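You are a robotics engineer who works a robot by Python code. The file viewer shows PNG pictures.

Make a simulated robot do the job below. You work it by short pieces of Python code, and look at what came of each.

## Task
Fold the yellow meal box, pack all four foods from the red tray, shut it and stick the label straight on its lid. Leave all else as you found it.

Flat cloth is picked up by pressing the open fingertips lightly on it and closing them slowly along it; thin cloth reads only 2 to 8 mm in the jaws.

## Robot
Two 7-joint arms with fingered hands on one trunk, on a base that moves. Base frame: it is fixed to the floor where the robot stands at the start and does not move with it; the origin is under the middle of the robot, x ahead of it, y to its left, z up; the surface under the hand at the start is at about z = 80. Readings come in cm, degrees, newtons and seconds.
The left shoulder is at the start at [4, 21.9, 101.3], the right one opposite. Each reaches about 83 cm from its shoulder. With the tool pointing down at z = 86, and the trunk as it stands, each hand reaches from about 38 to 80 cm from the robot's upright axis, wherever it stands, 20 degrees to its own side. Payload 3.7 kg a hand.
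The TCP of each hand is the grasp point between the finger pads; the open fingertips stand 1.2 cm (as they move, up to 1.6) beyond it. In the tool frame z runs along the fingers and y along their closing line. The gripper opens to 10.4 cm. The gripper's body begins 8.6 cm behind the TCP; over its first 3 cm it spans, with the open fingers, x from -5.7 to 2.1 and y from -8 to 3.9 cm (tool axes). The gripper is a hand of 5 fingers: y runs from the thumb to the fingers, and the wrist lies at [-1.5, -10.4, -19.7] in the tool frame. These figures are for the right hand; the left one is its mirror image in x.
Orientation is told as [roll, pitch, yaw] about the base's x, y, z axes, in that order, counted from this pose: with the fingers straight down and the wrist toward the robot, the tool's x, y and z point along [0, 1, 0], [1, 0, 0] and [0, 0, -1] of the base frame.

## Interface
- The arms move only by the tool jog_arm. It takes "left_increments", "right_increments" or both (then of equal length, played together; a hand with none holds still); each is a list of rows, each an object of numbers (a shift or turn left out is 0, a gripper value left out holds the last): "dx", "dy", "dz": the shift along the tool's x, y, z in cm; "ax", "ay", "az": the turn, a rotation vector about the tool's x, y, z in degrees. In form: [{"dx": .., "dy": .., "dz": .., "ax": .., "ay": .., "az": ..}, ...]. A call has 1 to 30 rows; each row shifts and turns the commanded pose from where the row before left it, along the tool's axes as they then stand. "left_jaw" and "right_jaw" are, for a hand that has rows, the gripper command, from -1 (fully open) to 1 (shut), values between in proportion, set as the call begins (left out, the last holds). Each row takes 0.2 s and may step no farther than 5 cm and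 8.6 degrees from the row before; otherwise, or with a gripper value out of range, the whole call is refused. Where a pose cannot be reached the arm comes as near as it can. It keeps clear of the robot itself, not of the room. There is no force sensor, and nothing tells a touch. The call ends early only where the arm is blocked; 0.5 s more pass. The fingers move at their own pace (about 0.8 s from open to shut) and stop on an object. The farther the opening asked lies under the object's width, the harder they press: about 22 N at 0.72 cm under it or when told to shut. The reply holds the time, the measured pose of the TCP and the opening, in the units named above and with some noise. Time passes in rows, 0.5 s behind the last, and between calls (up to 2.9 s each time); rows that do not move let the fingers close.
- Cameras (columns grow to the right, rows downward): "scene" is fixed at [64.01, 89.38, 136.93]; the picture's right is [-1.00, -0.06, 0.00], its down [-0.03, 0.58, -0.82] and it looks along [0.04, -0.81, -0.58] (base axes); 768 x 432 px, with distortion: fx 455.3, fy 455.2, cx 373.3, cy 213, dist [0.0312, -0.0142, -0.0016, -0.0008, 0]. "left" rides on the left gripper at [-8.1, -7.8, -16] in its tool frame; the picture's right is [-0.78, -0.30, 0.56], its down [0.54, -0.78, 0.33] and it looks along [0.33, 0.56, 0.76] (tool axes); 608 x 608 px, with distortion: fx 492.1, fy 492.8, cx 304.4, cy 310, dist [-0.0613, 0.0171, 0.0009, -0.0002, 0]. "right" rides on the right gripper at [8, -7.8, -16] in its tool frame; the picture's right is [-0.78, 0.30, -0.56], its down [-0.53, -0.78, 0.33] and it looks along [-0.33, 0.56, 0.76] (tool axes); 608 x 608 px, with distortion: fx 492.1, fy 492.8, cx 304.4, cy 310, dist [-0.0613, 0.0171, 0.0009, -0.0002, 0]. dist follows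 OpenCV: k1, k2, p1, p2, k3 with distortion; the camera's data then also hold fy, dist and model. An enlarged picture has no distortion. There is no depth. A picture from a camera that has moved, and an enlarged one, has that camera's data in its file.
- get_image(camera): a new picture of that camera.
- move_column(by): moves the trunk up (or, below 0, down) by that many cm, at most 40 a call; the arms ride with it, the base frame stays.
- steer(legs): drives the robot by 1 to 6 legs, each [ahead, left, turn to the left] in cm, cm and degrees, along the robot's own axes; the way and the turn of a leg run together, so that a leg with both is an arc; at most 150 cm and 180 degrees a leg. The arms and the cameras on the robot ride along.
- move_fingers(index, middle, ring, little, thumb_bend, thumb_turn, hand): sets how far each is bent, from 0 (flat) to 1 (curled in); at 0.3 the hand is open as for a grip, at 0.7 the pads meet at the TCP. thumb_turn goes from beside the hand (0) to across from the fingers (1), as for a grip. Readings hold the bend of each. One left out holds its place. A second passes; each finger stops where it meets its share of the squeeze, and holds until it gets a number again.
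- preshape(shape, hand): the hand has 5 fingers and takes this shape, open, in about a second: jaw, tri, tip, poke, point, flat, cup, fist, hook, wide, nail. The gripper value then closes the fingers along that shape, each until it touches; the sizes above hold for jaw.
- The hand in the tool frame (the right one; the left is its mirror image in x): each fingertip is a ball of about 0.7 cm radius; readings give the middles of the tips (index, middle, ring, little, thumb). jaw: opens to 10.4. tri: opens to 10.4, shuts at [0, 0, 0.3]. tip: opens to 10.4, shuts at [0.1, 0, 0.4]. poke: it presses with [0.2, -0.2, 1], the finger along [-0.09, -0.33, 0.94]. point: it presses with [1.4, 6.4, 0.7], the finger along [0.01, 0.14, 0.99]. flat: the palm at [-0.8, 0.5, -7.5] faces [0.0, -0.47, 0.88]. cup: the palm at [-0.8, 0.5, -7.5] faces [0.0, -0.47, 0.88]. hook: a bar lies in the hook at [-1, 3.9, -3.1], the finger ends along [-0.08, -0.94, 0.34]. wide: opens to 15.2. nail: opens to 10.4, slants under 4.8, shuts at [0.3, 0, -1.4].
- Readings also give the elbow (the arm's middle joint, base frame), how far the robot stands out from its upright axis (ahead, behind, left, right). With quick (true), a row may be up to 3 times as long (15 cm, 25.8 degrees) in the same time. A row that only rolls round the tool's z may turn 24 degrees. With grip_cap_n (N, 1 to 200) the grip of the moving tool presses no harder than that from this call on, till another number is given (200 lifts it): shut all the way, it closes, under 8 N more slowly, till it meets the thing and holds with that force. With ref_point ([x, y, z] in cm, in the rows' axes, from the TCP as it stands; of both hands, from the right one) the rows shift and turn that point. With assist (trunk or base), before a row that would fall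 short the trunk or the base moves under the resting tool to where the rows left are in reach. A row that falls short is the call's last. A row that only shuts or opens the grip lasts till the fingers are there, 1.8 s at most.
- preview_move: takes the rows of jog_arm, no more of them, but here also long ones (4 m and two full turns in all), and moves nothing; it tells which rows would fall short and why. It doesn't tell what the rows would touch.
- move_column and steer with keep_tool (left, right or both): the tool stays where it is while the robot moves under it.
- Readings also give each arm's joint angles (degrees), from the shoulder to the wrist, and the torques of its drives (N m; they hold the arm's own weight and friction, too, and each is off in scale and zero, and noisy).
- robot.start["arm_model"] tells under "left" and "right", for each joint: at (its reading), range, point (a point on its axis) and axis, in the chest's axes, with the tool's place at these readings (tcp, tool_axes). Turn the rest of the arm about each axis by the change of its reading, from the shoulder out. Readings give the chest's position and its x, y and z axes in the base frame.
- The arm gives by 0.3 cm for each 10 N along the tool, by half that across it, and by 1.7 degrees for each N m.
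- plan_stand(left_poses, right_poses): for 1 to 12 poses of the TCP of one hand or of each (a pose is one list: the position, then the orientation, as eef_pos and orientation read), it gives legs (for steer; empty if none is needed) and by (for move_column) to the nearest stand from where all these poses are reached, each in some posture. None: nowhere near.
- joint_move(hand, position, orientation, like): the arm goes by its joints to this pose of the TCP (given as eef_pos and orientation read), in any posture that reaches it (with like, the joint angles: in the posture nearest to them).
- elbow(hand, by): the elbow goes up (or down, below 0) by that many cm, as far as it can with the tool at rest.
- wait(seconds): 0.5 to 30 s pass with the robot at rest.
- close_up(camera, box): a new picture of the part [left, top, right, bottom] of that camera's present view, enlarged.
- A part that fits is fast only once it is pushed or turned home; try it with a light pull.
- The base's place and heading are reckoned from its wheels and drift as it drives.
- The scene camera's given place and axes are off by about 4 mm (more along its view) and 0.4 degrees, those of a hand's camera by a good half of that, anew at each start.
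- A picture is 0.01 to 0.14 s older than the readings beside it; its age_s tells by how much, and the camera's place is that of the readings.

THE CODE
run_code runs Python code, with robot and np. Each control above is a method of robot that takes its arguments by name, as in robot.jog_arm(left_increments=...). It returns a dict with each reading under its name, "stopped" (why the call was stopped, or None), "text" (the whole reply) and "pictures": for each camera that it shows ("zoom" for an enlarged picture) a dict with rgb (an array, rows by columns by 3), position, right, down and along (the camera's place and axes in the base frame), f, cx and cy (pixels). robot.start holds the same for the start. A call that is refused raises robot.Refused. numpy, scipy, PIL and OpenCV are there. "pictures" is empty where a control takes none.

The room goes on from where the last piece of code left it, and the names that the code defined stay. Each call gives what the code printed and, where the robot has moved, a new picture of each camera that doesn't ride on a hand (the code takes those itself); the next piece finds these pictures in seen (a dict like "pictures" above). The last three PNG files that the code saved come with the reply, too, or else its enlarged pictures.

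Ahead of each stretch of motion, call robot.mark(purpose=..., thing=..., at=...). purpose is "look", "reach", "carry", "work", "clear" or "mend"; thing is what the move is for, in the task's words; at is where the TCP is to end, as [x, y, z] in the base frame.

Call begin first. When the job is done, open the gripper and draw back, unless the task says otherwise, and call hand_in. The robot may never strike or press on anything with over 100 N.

Request:
begin()

```text
The code runs in /workdir/runs/start0.
clock: 0.0
left_eef_pos: [45.71, 37.94, 96.78]
left_orientation: [-0.1, 0.1, -0.1]
left_gripper_width: 10.37
left_shape: jaw
left_bend: [0.3, 0.3, 0.3, 0.3, 0.3, 0.97]
left_fingertips: [[-0.59, 5.84, 0.34], [1.09, 5.9, 0.39], [2.76, 6.07, 0.05], [4.31, 5.77, -1.91], [-0.03, -5.89, 0.19]]
left_joint angles: [57.8, 60.2, -13.5, 109.0, 65.9, -107.3, 24.3]
left_joint torques: [10.09, 5.56, 4.87, 1.29, -0.36, 0.69, 0.09]
left_elbow: [18.64, 49.19, 94.32]
right_eef_pos: [54.99, -7.75, 96.57]
right_orientation: [-0.1, 0.1, 0.1]
right_gripper_width: 10.37
right_shape: jaw
right_bend: [0.3, 0.3, 0.3, 0.3, 0.3, 0.97]
right_fingertips: [[0.61, 5.77, 0.31], [-1.09, 5.86, 0.38], [-2.79, 5.86, -0.01], [-4.3, 5.75, -1.93], [0.02, -5.9, 0.18]]
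right_joint angles: [94.0, 25.1, -66.9, 93.0, -119.4, 98.2, -120.3]
right_joint torques: [11.61, -0.13, 5.86, -0.5, -0.6, -0.77, -0.09]
right_elbow: [33.68, -33.71, 104.26]
trunk travel left (down, up): [-25.0, 22.1]
robot x, y, heading: [-0.04, -0.21, -0.1]
stands out: [62.6, 41.9, 57.0, 40.9]
chest position: [0.18, 0.19, 101.19]
chest axes: [[1.0, 0.0, -0.0017], [0.0, 1.0, -0.0013], [0.0017, 0.0013, 1.0]]
at 0 s; pictures: scene
```

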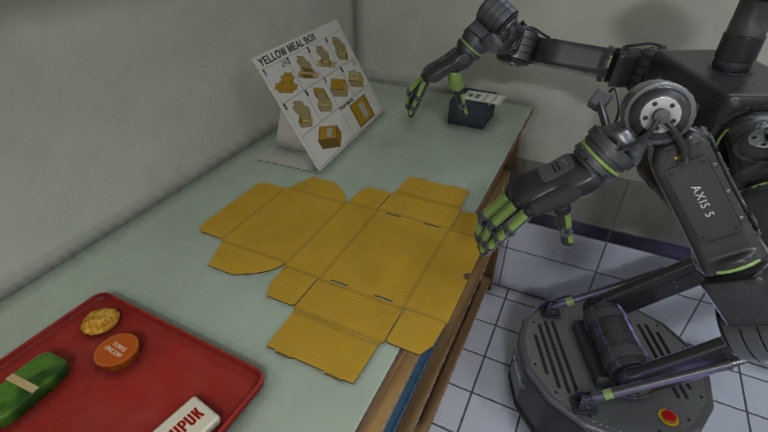

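```python
import numpy as np, cv2, json
from PIL import Image
print(robot.start.keys())
print(json.dumps(robot.start['arm_model'],default=str))
def save(p,name):
    Image.fromarray(np.asarray(p['rgb']).astype(np.uint8)).save(name)
L=robot.get_image(camera='left'); R=robot.get_image(camera='right')
print(L['text'])
pl=L['pictures']['left']; pr=R['pictures']['right']
print({k:v for k,v in pl.items() if k!='rgb'})
save(pl,'l.png'); save(pr,'r.png')
z=robot.close_up(camera='scene',box=[240,10,400,180])
print({k:v for k,v in z['pictures']['zoom'].items() if k!='rgb'}, z['pictures']['zoom']['rgb'].shape)
save(z['pictures']['zoom'],'z.png')
```

```text
dict_keys(['stopped', 'text', 'clock', 'left_eef_pos', 'left_orientation', 'left_gripper_width', 'left_shape', 'left_bend', 'left_fingertips', 'left_joint angles', 'left_joint torques', 'left_elbow', 'right_eef_pos', 'right_orientation', 'right_gripper_width', 'right_shape', 'right_bend', 'right_fingertips', 'right_joint angles', 'right_joint torques', 'right_elbow', 'trunk travel left (down, up)', 'robot x, y, heading', 'stands out', 'chest position', 'chest axes', 'pictures', 'arm_model'])
{"left": {"at": [57.78, 60.18, -13.5, 109.01, 65.94, -107.34, 24.26], "range": [[-66.0, 170.0], [-23.0, 147.0], [-147.0, 147.0], [2.0, 144.0], [-164.0, 164.0], [-115.0, 115.0], [-172.0, 172.0]], "point": [[3.83, 14.93, 0.08], [3.83, 21.78, 0.09], [7.84, 30.04, -2.41], [18.57, 49.08, -6.83], [24.63, 46.96, 0.29], [34.86, 39.13, 15.46], [38.18, 39.13, 11.08]], "axis": [[0.0, -1.0, -0.0013], [0.5317, -0.0011, 0.8469], [-0.4211, -0.868, 0.2633], [0.5903, -0.4826, -0.647], [-0.5138, 0.3934, -0.7624], [-0.3277, -0.9113, -0.2494], [-0.6037, -0.0011, 0.7972]], "slides": [false, false, false, false, false, false, false], "tcp": [45.35, 37.65, -4.24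], "tool_axes": [[0.0001, 1.0, 0.0015], [1.0, -0.0001, 0.0023], [0.0023, 0.0015, -1.0]]}, "right": {"at": [94.02, 25.06, -66.94, 93.03, -119.45, 98.16, -120.27], "range": [[-66.0, 170.0], [-23.0, 147.0], [-147.0, 147.0], [2.0, 144.0], [-164.0, 164.0], [-115.0, 115.0], [-172.0, 172.0]], "point": [[3.83, -15.19, 0.05], [3.83, -22.05, 0.04], [12.43, -26.08, 0.65], [33.21, -33.82, 2.92], [37.98, -26.57, 6.99], [44.2, -9.56, 15.27], [47.52, -9.56, 10.89]], "axis": [[0.0, -1.0, -0.0013], [0.0718, 0.0013, -0.9974], [0.9036, -0.4236, 0.0645], [-0.2315, -0.3561, 0.9053], [0.3123, 0.8541, 0.4158], [-0.6885, 0.5051, -0.5204], [0.6036, 0.0013, -0.7973]], "slides": [false, false, false, false, false, false, false], "tcp": [54.69, -8.03, -4.43], "tool_axes": [[0.0001, 1.0, 0.0017], [1.0, -0.0001, 0.0023], [0.0023, 0.0017, -1.0]]}}
taken
{'position': array([ 37.97,  29.82, 112.67]), 'right': array([-0.2959, -0.7772, -0.5554]), 'down': array([-0.7761,  0.5345, -0.3345]), 'along': array([ 0.5569,  0.3321, -0.7613]), 'f': 492.1, 'cx': 304.4, 'cy': 310.0, 'fy': 492.8, 'dist': array([-0.0613,  0.0171,  0.0009, -0.0002,  0.    ]), 'model': 'radial', 'age_s': 0.134}
{'position': array([ 64.01,  89.38, 136.93]), 'right': array([-0.9985, -0.055 ,  0.    ]), 'down': array([-0.0318,  0.577 , -0.8161]), 'along': array([ 0.0449, -0.8149, -0.5779]), 'f': 1175.0, 'cx': 520.8, 'cy': 519.9, 'age_s': 0.116} (435, 768, 3)
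at 0 s; pictures: l.png, r.png, z.png
```

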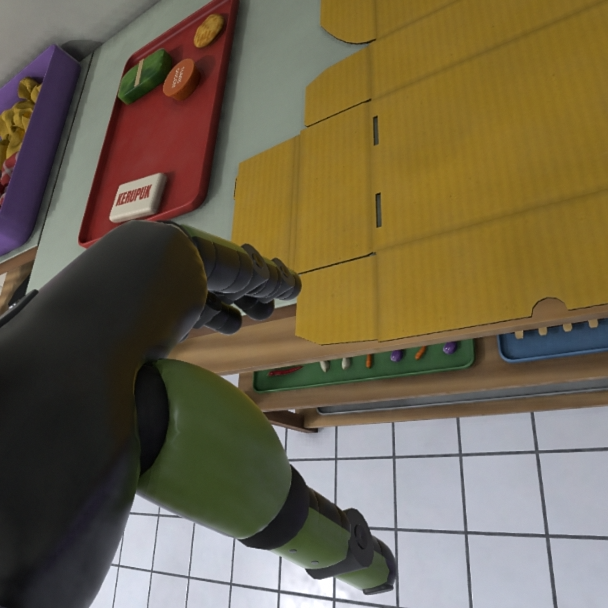

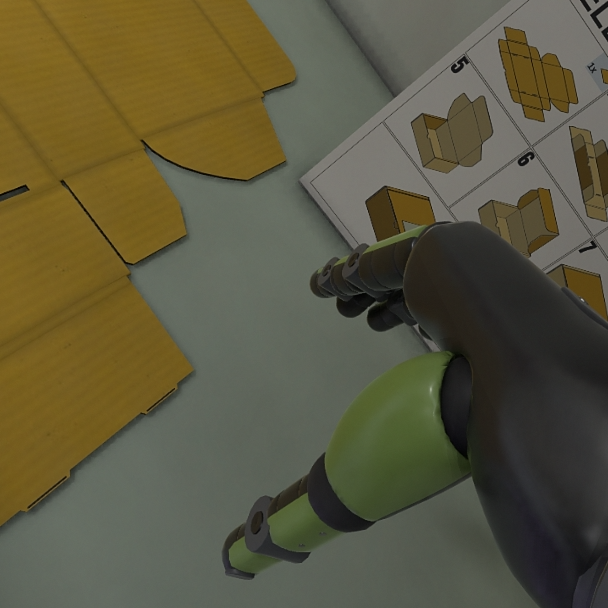

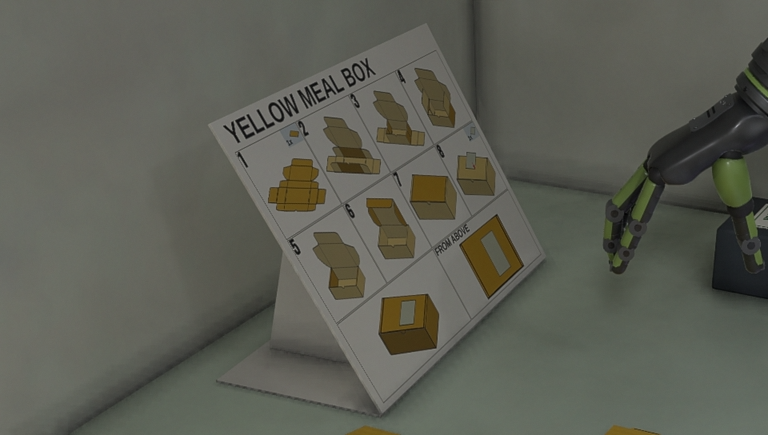

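```python
def zoom(cam,box,name=None,gain=1.0):
    z=robot.close_up(camera=cam,box=list(box))['pictures']['zoom']
    if name:
        Image.fromarray(np.clip(np.asarray(z['rgb']).astype(float)*gain,0,255).astype(np.uint8)).save(name)
    return z
z1=zoom('scene',[260,30,370,110],'z1.png',1.8)
z2=zoom('scene',[280,70,390,170],'z2.png',1.8)
z3=zoom('right',[340,0,608,300],'z3.png',1.8)
```

```text
at 0 s; pictures: z1.png, z2.png, z3.png
```

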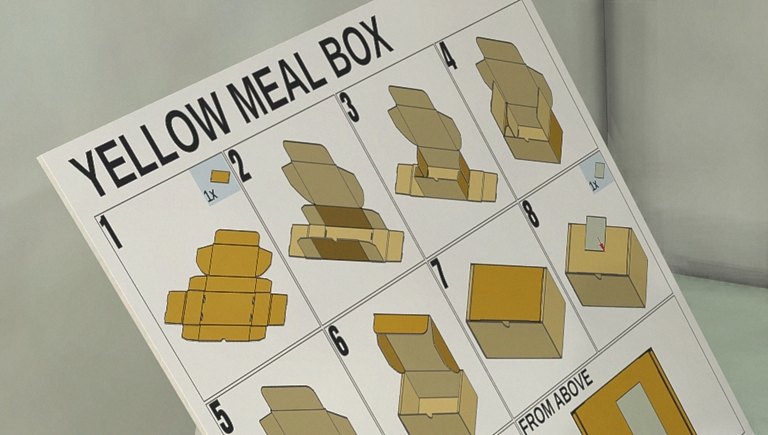

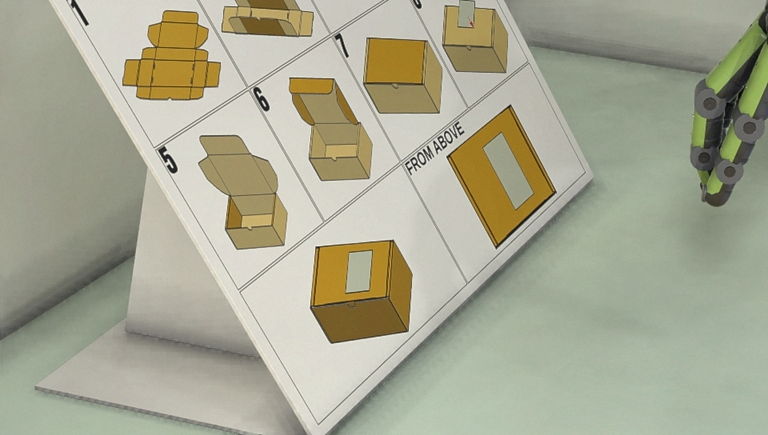

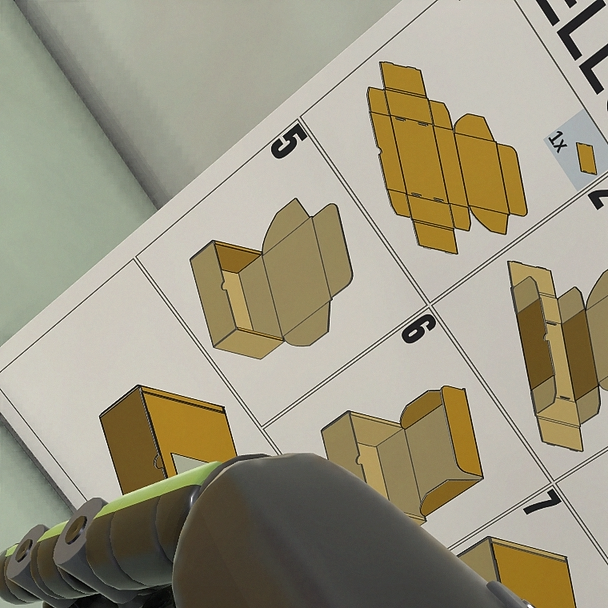

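```python
z1=zoom('scene',[290,35,350,75],'z1.png',1.8)
z2=zoom('scene',[310,60,385,130],'z2.png',1.8)
z3=zoom('scene',[440,70,520,135],'z3.png',1.6)
```

```text
at 0 s; pictures: z1.png, z2.png, z3.png
```

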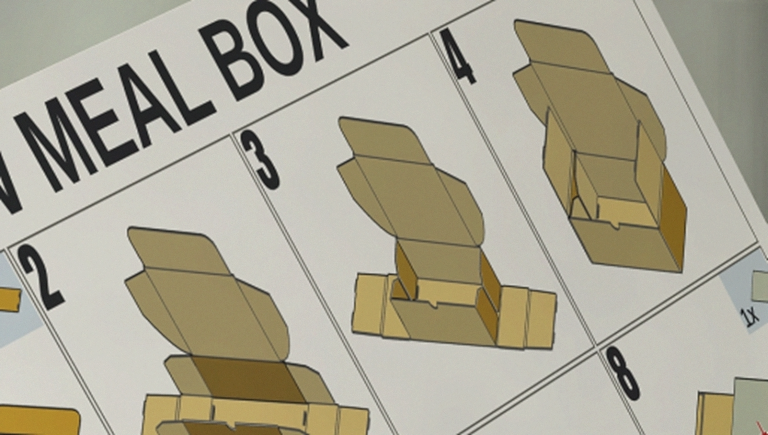

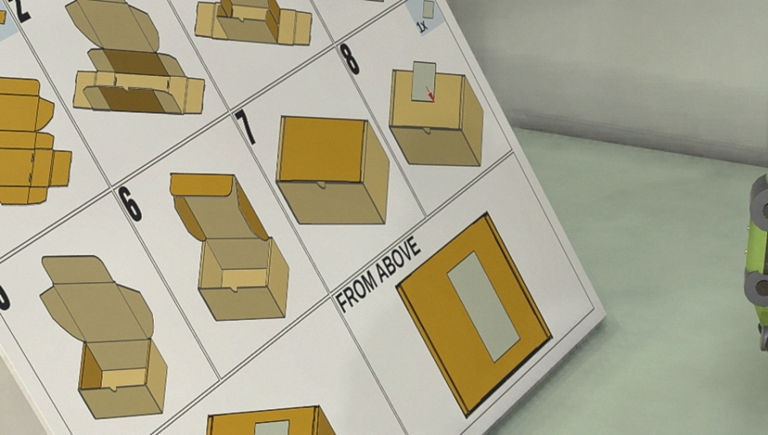

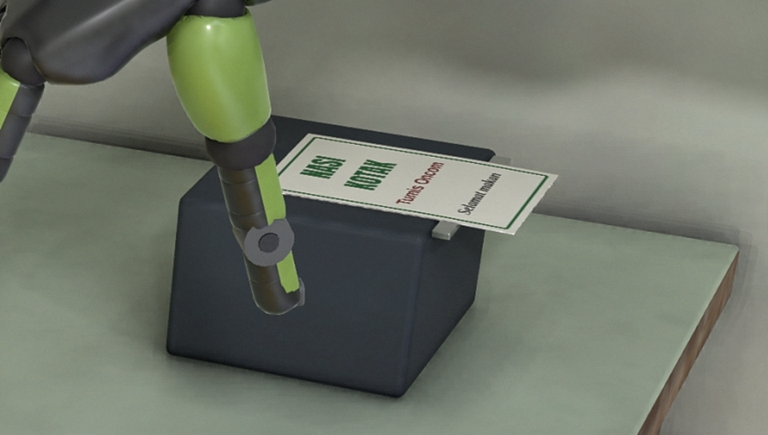

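```python
z1=zoom('scene',[190,160,500,390],'z1.png',1.4)
z2=zoom('scene',[0,270,280,432],'z2.png',1.4)
z3=zoom('left',[60,0,260,260],'z3.png',1.2)
```

```text
at 0 s; pictures: z1.png, z2.png, z3.png
```

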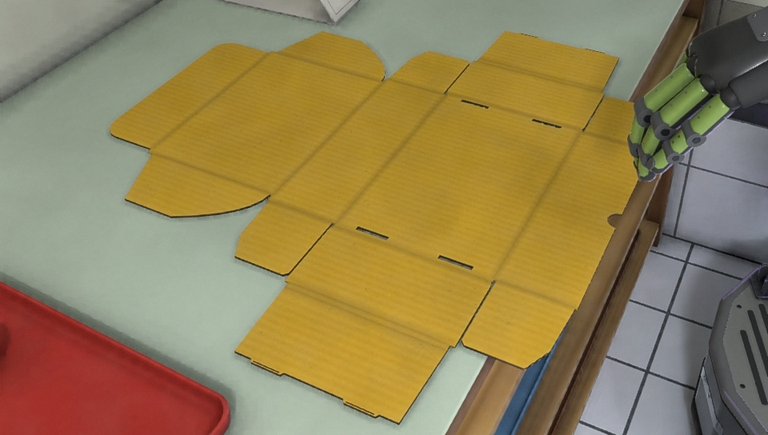

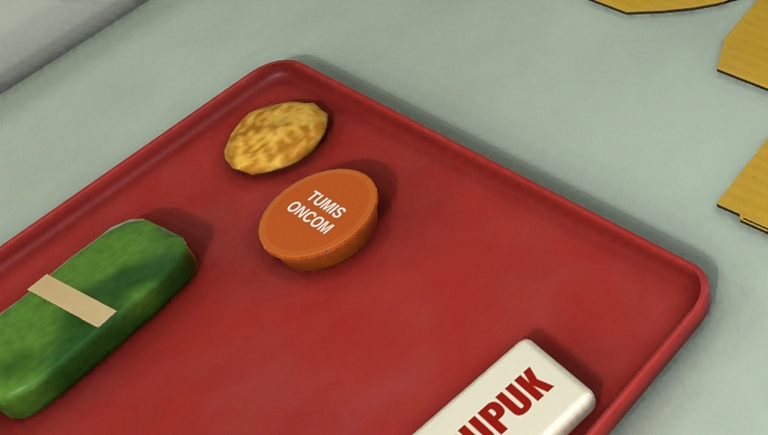

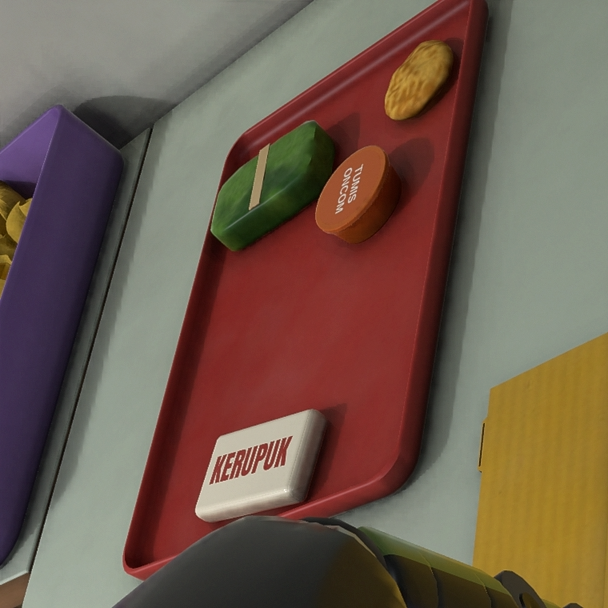

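```python
S0=robot.get_image(camera='scene')['pictures']['scene']
print({k:v for k,v in S0.items() if k!='rgb'})
def K_(p):
    return np.array([[p['f'],0,p['cx']],[0,p.get('fy',p['f']),p['cy']],[0,0,1.]]), np.array(p.get('dist',np.zeros(5)),float)
def Rc(p):
    M=np.array([p['right'],p['down'],p['along']],float)
    u,s,vt=np.linalg.svd(M); return u@vt
def proj(p,X):
    X=np.atleast_2d(np.array(X,float)); K,d=K_(p)
    c=(X-np.array(p['position']))@Rc(p).T
    x=c[:,0]/c[:,2]; y=c[:,1]/c[:,2]; r2=x*x+y*y
    f=1+d[0]*r2+d[1]*r2*r2+d[4]*r2**3
    xd=x*f+2*d[2]*x*y+d[3]*(r2+2*x*x); yd=y*f+d[2]*(r2+2*y*y)+2*d[3]*x*y
    uv=np.stack([K[0,0]*xd+K[0,2],K[1,1]*yd+K[1,2]],1)
    uv[(c[:,2]<=0)|(r2>2.0)]=-1e4
    return uv
def ray(p,uv):
    K,d=K_(p)
    n=cv2.undistortPoints(np.array(uv,float).reshape(-1,1,2),K,d).reshape(-1,2)
    v=np.c_[n,np.ones(len(n))]@Rc(p)
    return v/np.linalg.norm(v,axis=1)[:,None]
def onz(p,uv,z):
    v=ray(p,uv); o=np.array(p['position'],float)
    return np.squeeze(o+v*((z-o[2])/v[:,2])[:,None])
def tri(*obs):
    A=np.zeros((3,3));b=np.zeros(3);rs=[]
    for p,uv in obs:
        v=ray(p,uv)[0];o=np.array(p['position'],float);M=np.eye(3)-np.outer(v,v);A+=M;b+=M@o;rs.append((M,o))
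    X=np.linalg.solve(A,b)
    return X,[round(float(np.linalg.norm(M@(X-o))),2) for M,o in rs]
def ortho(p,xr,yr,z,s=12,gain=1.3,grid=5):
    # x up, y left
    xs=np.arange(xr[1],xr[0],-1/s); ys=np.arange(yr[1],yr[0],-1/s)
    X,Y=np.meshgrid(xs,ys,indexing='ij')
    uv=proj(p,np.c_[X.ravel(),Y.ravel(),np.full(X.size,z)]).astype(np.float32)
    im=cv2.remap(np.asarray(p['rgb']).astype(np.uint8),uv[:,0].reshape(X.shape),uv[:,1].reshape(X.shape),cv2.INTER_CUBIC)
    im=np.clip(im.astype(float)*gain,0,255).astype(np.uint8).copy()
    if grid:
        for x in range(int(np.ceil(xr[0]/grid))*grid,int(xr[1])+1,grid):
            r=int(round((xr[1]-x)*s)); cv2.line(im,(0,r),(12,r),(255,255,255),1); cv2.putText(im,str(x),(14,r+4),0,0.4,(255,255,255),1)
            for y in range(int(np.ceil(yr[0]/grid))*grid,int(yr[1])+1,grid):
                c=int(round((yr[1]-y)*s)); cv2.drawMarker(im,(c,r),(0,0,255),cv2.MARKER_CROSS,5,1)
        for y in range(int(np.ceil(yr[0]/grid))*grid,int(yr[1])+1,grid):
            c=int(round((yr[1]-y)*s)); cv2.putText(im,str(y),(c-8,12),0,0.4,(255,255,255),1)
    return im
np.set_printoptions(precision=2,suppress=True,linewidth=160)
# triangulate few features
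zs=z1
print(tri((zs,(357,228)),(pl,(376,117))))
print(tri((zs,(473,268)),(pl,(379,227))))
print(tri((zs,(494,282)),(pl,(375,254))))
print(tri((zs,(332,225)),(pl,(371,100))))
print(tri((zs,(236,351)),(pl,(239,163))))
print(tri((zs,(383,80)),(pr,(143,141))))
print(tri((zs,(504,32)),(pr,(194,371))))
Image.fromarray(ortho(S0,(35,105),(-35,80),80,s=9)).save('o.png')
```

```text
{'position': array([ 64.01,  89.38, 136.93]), 'right': array([-0.9985, -0.055 ,  0.    ]), 'down': array([-0.0318,  0.577 , -0.8161]), 'along': array([ 0.0449, -0.8149, -0.5779]), 'f': 455.3, 'cx': 373.3, 'cy': 213.0, 'fy': 455.2, 'dist': array([ 0.0312, -0.0142, -0.0016, -0.0008,  0.    ]), 'model': 'radial', 'age_s': 0.116}
(array([74.98, 30.25, 80.27]), [0.32, 0.32])
(array([63.97, 34.99, 80.4 ]), [0.27, 0.27])
(array([62.08, 36.38, 80.18]), [0.25, 0.25])
(array([77.46, 29.76, 80.13]), [0.36, 0.36])
(array([82.9 , 45.03, 80.49]), [0.41, 0.41])
(array([75.39,  4.64, 79.89]), [0.42, 0.42])
(array([60.92, -7.76, 79.48]), [0.35, 0.35])
at 0 s; pictures: o.png
```

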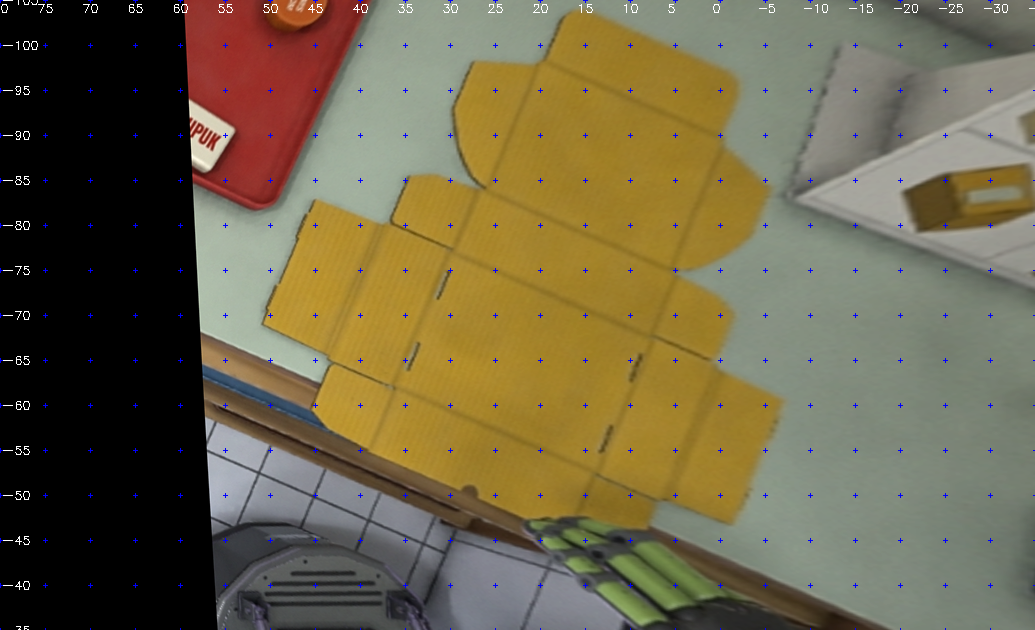

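```python
TH=np.radians(-23.2)
def mkF(o,th):
    c,s=np.cos(th),np.sin(th)
    return np.array([o[0],o[1],0.]), np.array([[c,-s,0],[s,c,0],[0,0,1.]])
FO,FR=mkF((0,0),TH)
def W(p): return np.array(p,float)@FR.T+FO      # table frame -> base frame
def T(p): return (np.array(p,float)-FO)@FR
def orthoT(p,xr,yr,z,s=12,gain=1.3,grid=5,raw=False):
    xs=np.arange(xr[1],xr[0],-1/s); ys=np.arange(yr[1],yr[0],-1/s)
    X,Y=np.meshgrid(xs,ys,indexing='ij')
    ps=p if isinstance(p,list) else [p]
    im=np.zeros(X.shape+(3,),np.uint8)
    P=W(np.c_[X.ravel(),Y.ravel(),np.full(X.size,z)])
    for q in ps:
        uv=proj(q,P).astype(np.float32)
        rgb=np.asarray(q['rgb']).astype(np.uint8)
        i2=cv2.remap(rgb,uv[:,0].reshape(X.shape),uv[:,1].reshape(X.shape),cv2.INTER_CUBIC)
        m=((uv[:,0]>1)&(uv[:,1]>1)&(uv[:,0]<rgb.shape[1]-2)&(uv[:,1]<rgb.shape[0]-2)).reshape(X.shape)
        im[m]=i2[m]
    im=np.clip(im.astype(float)*gain,0,255).astype(np.uint8).copy()
    if grid:
        for x in range(int(np.ceil(xr[0]/grid))*grid,int(xr[1])+1,grid):
            r=int(round((xr[1]-x)*s)); cv2.putText(im,str(x),(2,r+4),0,0.4,(255,255,255),1)
            for y in range(int(np.ceil(yr[0]/grid))*grid,int(yr[1])+1,grid):
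                c=int(round((yr[1]-y)*s)); cv2.drawMarker(im,(c,r),(0,0,255),cv2.MARKER_CROSS,5,1)
        for y in range(int(np.ceil(yr[0]/grid))*grid,int(yr[1])+1,grid):
            c=int(round((yr[1]-y)*s)); cv2.putText(im,str(y),(c-8,12),0,0.4,(255,255,255),1)
    return im
def sv(im,name): Image.fromarray(im).save(name)
tiles=[S0]
for bx in [(190,160,360,256),(340,160,510,256),(190,240,360,336),(340,240,510,336),(250,300,420,396),(340,300,510,396)]:
    tiles.append(zoom('scene',bx))
sv(orthoT(tiles,(30,95),(10,80),80.2,s=15),'o1.png')
sv(orthoT(pl,(30,95),(10,80),80.2,s=15),'o2.png')
sv(orthoT(pr,(30,95),(10,80),80.2,s=15,gain=1.8),'o3.png')
```

```text
at 0 s; pictures: o1.png, o2.png, o3.png
```

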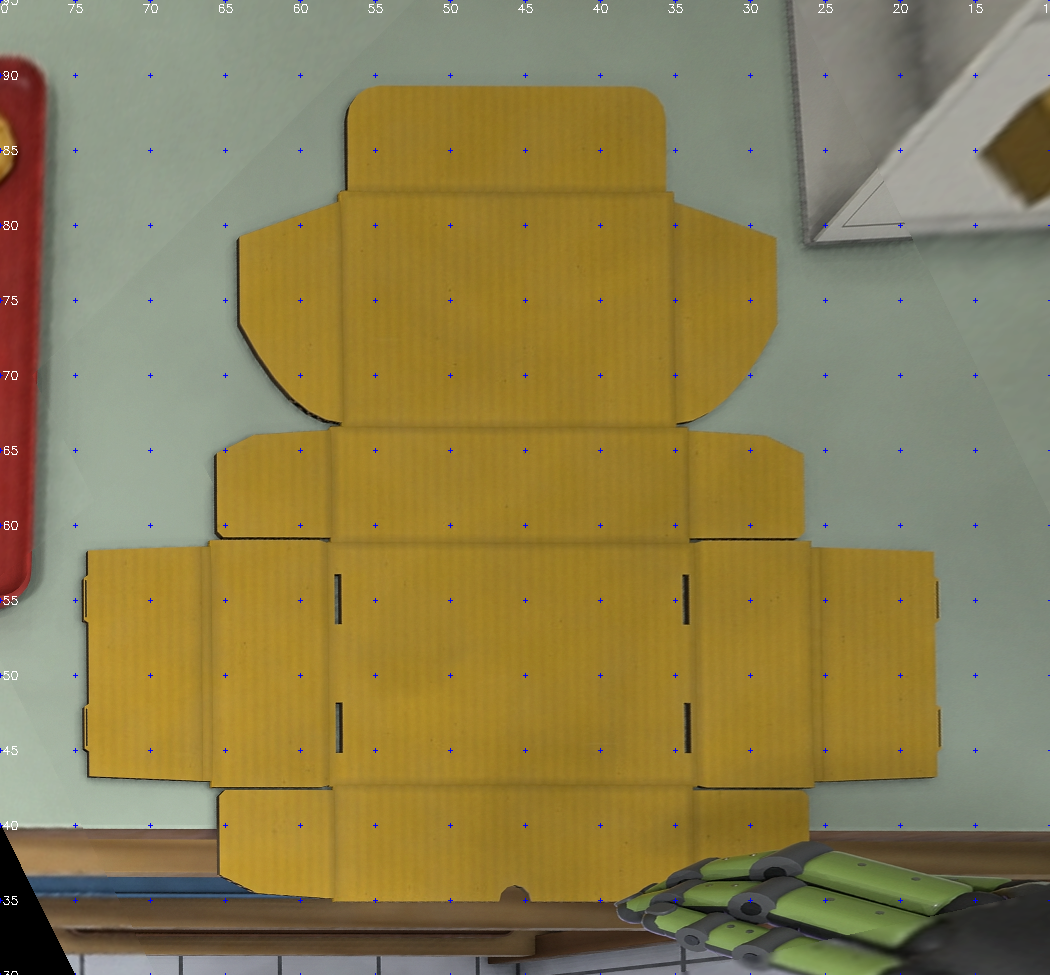

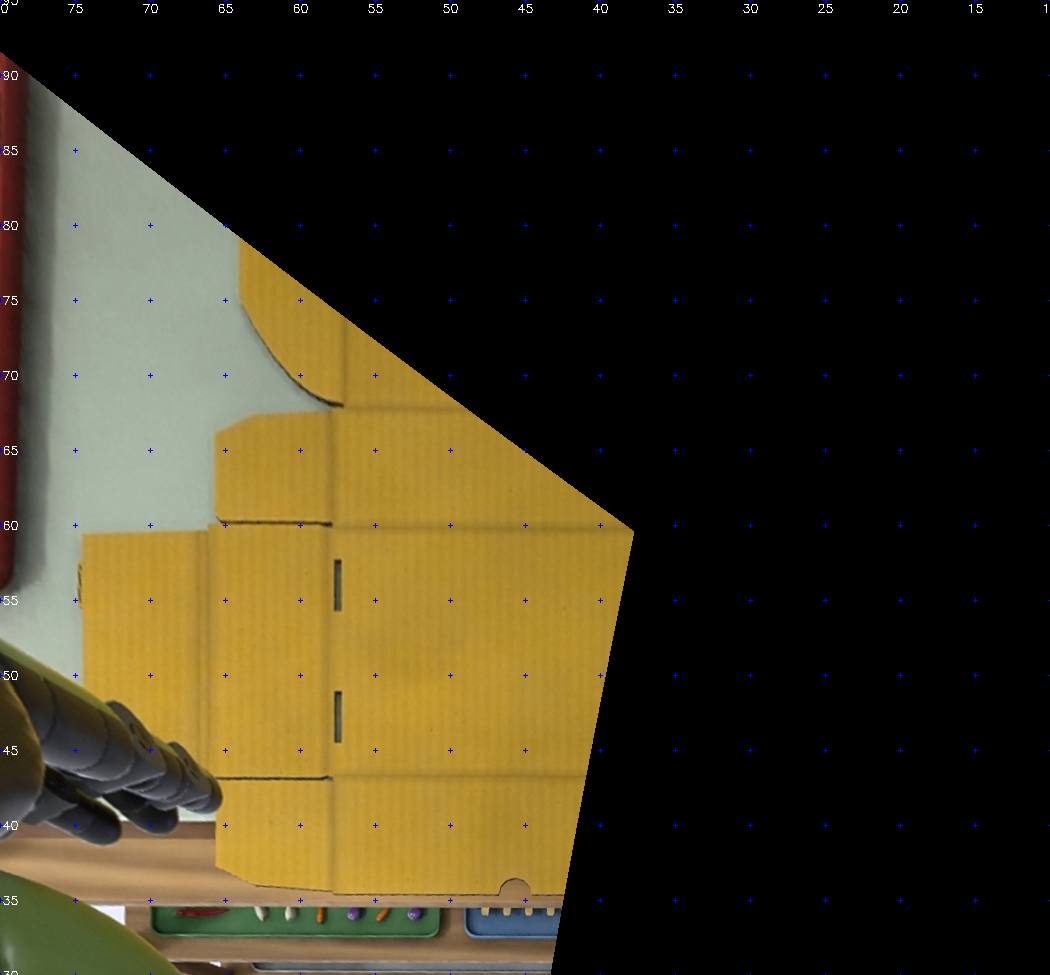

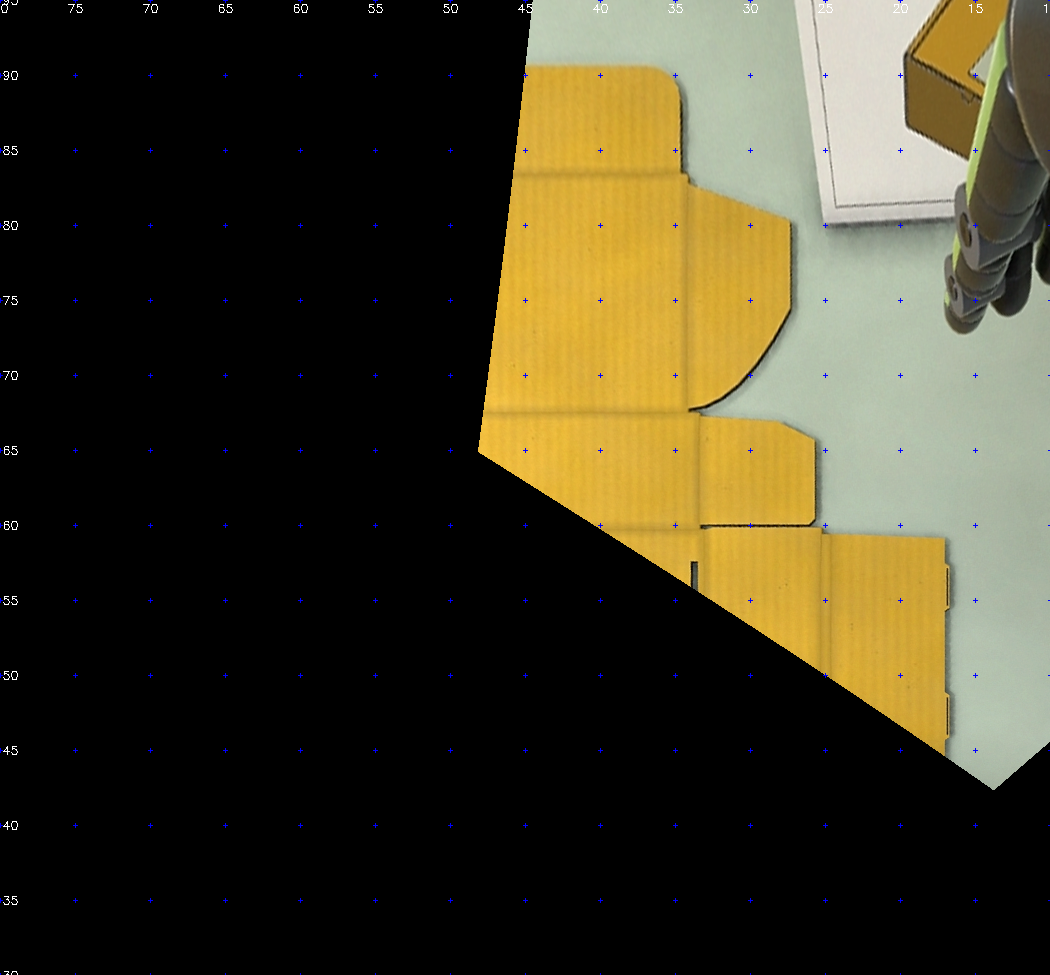

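```python
from scipy.spatial.transform import Rotation as Rot
R0=np.array([[0,1,0],[1,0,0],[0,0,-1.]]).T
def ori2R(o): return Rot.from_euler('xyz',o,degrees=True).as_matrix()@R0
def R2ori(R): return Rot.from_matrix(R@R0.T).as_euler('xyz',degrees=True)
st=robot.start
def tipsW(s,h):
    return np.array(s[h+'_eef_pos'])+np.array(s[h+'_fingertips'])@ori2R(s[h+'_orientation']).T
def mark(p,pts,name,gain=1.5,r=0.7):
    im=np.clip(np.asarray(p['rgb']).astype(float)*gain,0,255).astype(np.uint8).copy()
    for X in pts:
        uv=proj(p,X)[0]; d=(np.array(X)-p['position'])@np.array(p['along'])
        if abs(uv[0])<5000: cv2.circle(im,(int(round(uv[0])),int(round(uv[1]))),max(1,int(r*p['f']/d)),(255,0,0),1)
    sv(im,name)
zl=zoom('scene',[450,130,660,270]); mark(zl,tipsW(st,'left'),'a.png')
zr=zoom('scene',[380,10,560,125]); mark(zr,tipsW(st,'right'),'b.png')
mark(pr,tipsW(st,'right'),'c.png')
```

```text
at 0 s; pictures: a.png, b.png, c.png
```

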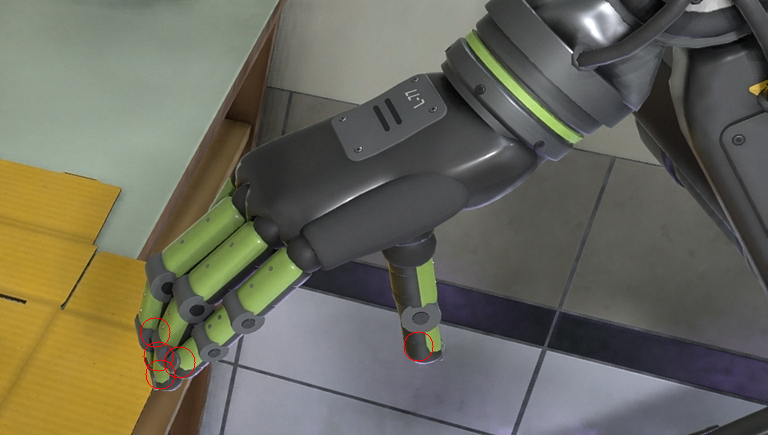

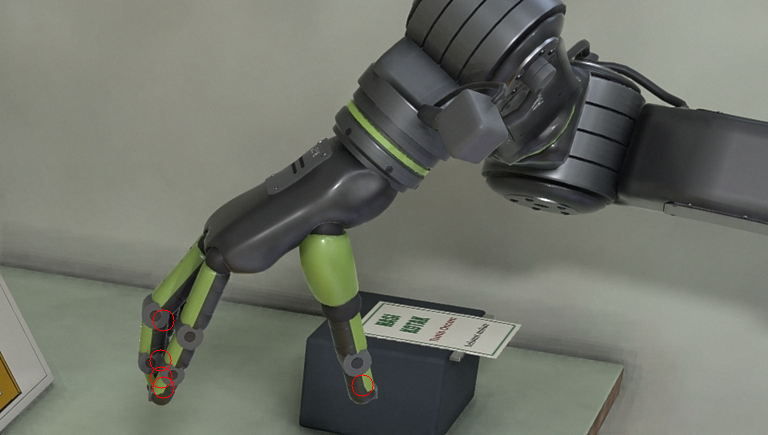

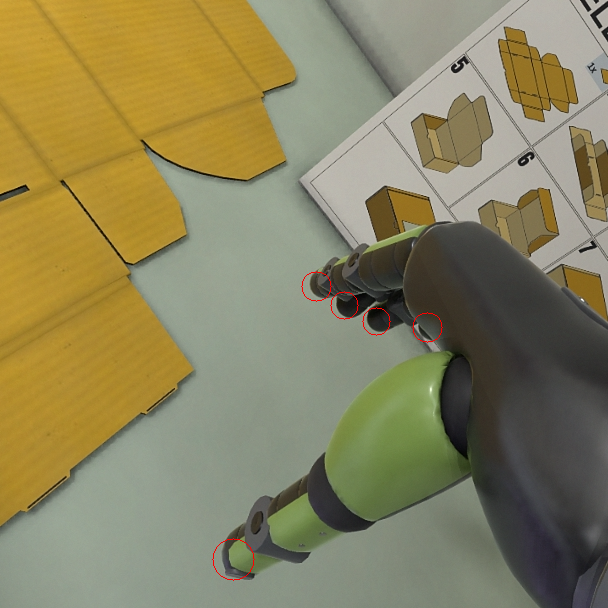

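```python
za=zoom('right',[200,490,310,600],'a.png',1.8)
zb=zoom('scene',[545,210,600,255],'b.png',2.0)
zc=zoom('scene',[255,320,385,395],'c.png',1.5)
```

```text
at 0 s; pictures: a.png, b.png, c.png
```

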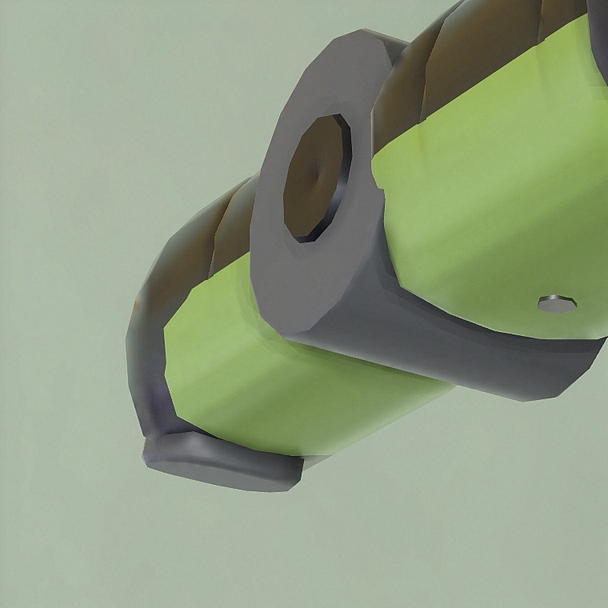

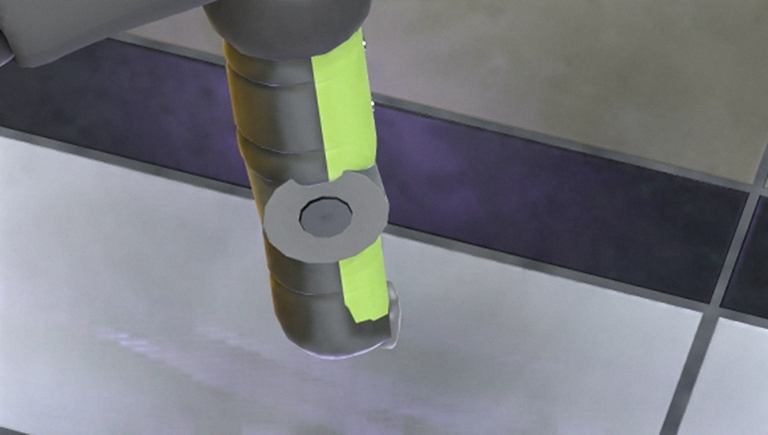

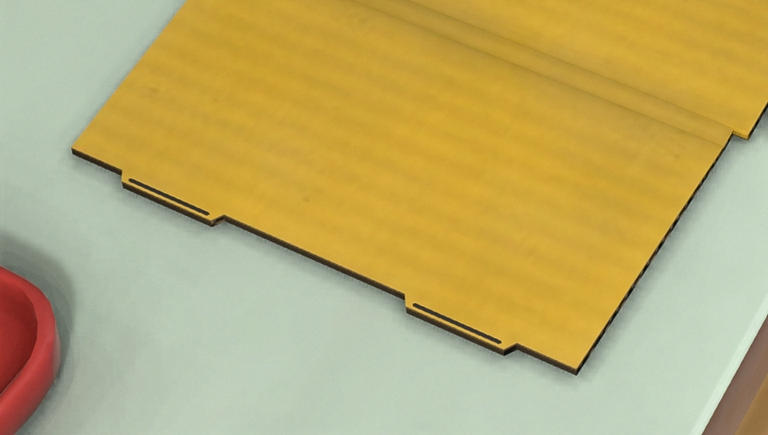

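```python
AM=robot.start['arm_model']
def fk(h,q,full=False):
    m=AM[h]; Rr=np.eye(3); t=np.zeros(3); pts=[];axs=[]
    for i in range(7):
        a=np.array(m['axis'][i]);a=a/np.linalg.norm(a);p=np.array(m['point'][i])
        pts.append(Rr@p+t);axs.append(Rr@a)
        Ri=Rot.from_rotvec(a*np.radians(q[i]-m['at'][i])).as_matrix()
        t=t+Rr@(p-Ri@p); Rr=Rr@Ri
    P=Rr@np.array(m['tcp'])+t; RT=Rr@np.array(m['tool_axes']).T
    return (P,RT,np.array(pts),np.array(axs)) if full else (P,RT)
def ik(h,P,RT,q0,it=60,center=0.02):
    rg=np.array(AM[h]['range']); q=np.array(q0,float); mid=rg.mean(1); half=(rg[:,1]-rg[:,0])/2
    for k in range(it):
        p,Rr,pts,axs=fk(h,q,True)
        e=np.r_[P-p,20*Rot.from_matrix(RT@Rr.T).as_rotvec()]
        J=np.r_[np.cross(axs,p-pts).T,20*axs.T]
        Jp=J.T@np.linalg.inv(J@J.T+4*np.eye(6))
        g=-((q-mid)/half)**5*center*5
        dq=Jp@e+(np.eye(7)-np.linalg.pinv(J)@J)@g
        n=np.abs(dq).max()
        if n>0.3:dq*=0.3/n
        q=np.clip(q+np.degrees(dq),rg[:,0]+2,rg[:,1]-2)
        if np.linalg.norm(e)<0.02 and k>6:break
    p,Rr=fk(h,q)
    return q,np.linalg.norm(np.r_[P-p,20*Rot.from_matrix(RT@Rr.T).as_rotvec()])
sv(orthoT(S0,(-20,110),(-30,120),80.0,s=7,grid=10),'o1.png')
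sv(orthoT(pl,(20,110),(50,140),80.0,s=9,grid=10),'o2.png')
zz=zoom('scene',[480,250,768,432],'z.png',1.5)
```

```text
at 0 s; pictures: o1.png, o2.png, z.png
```

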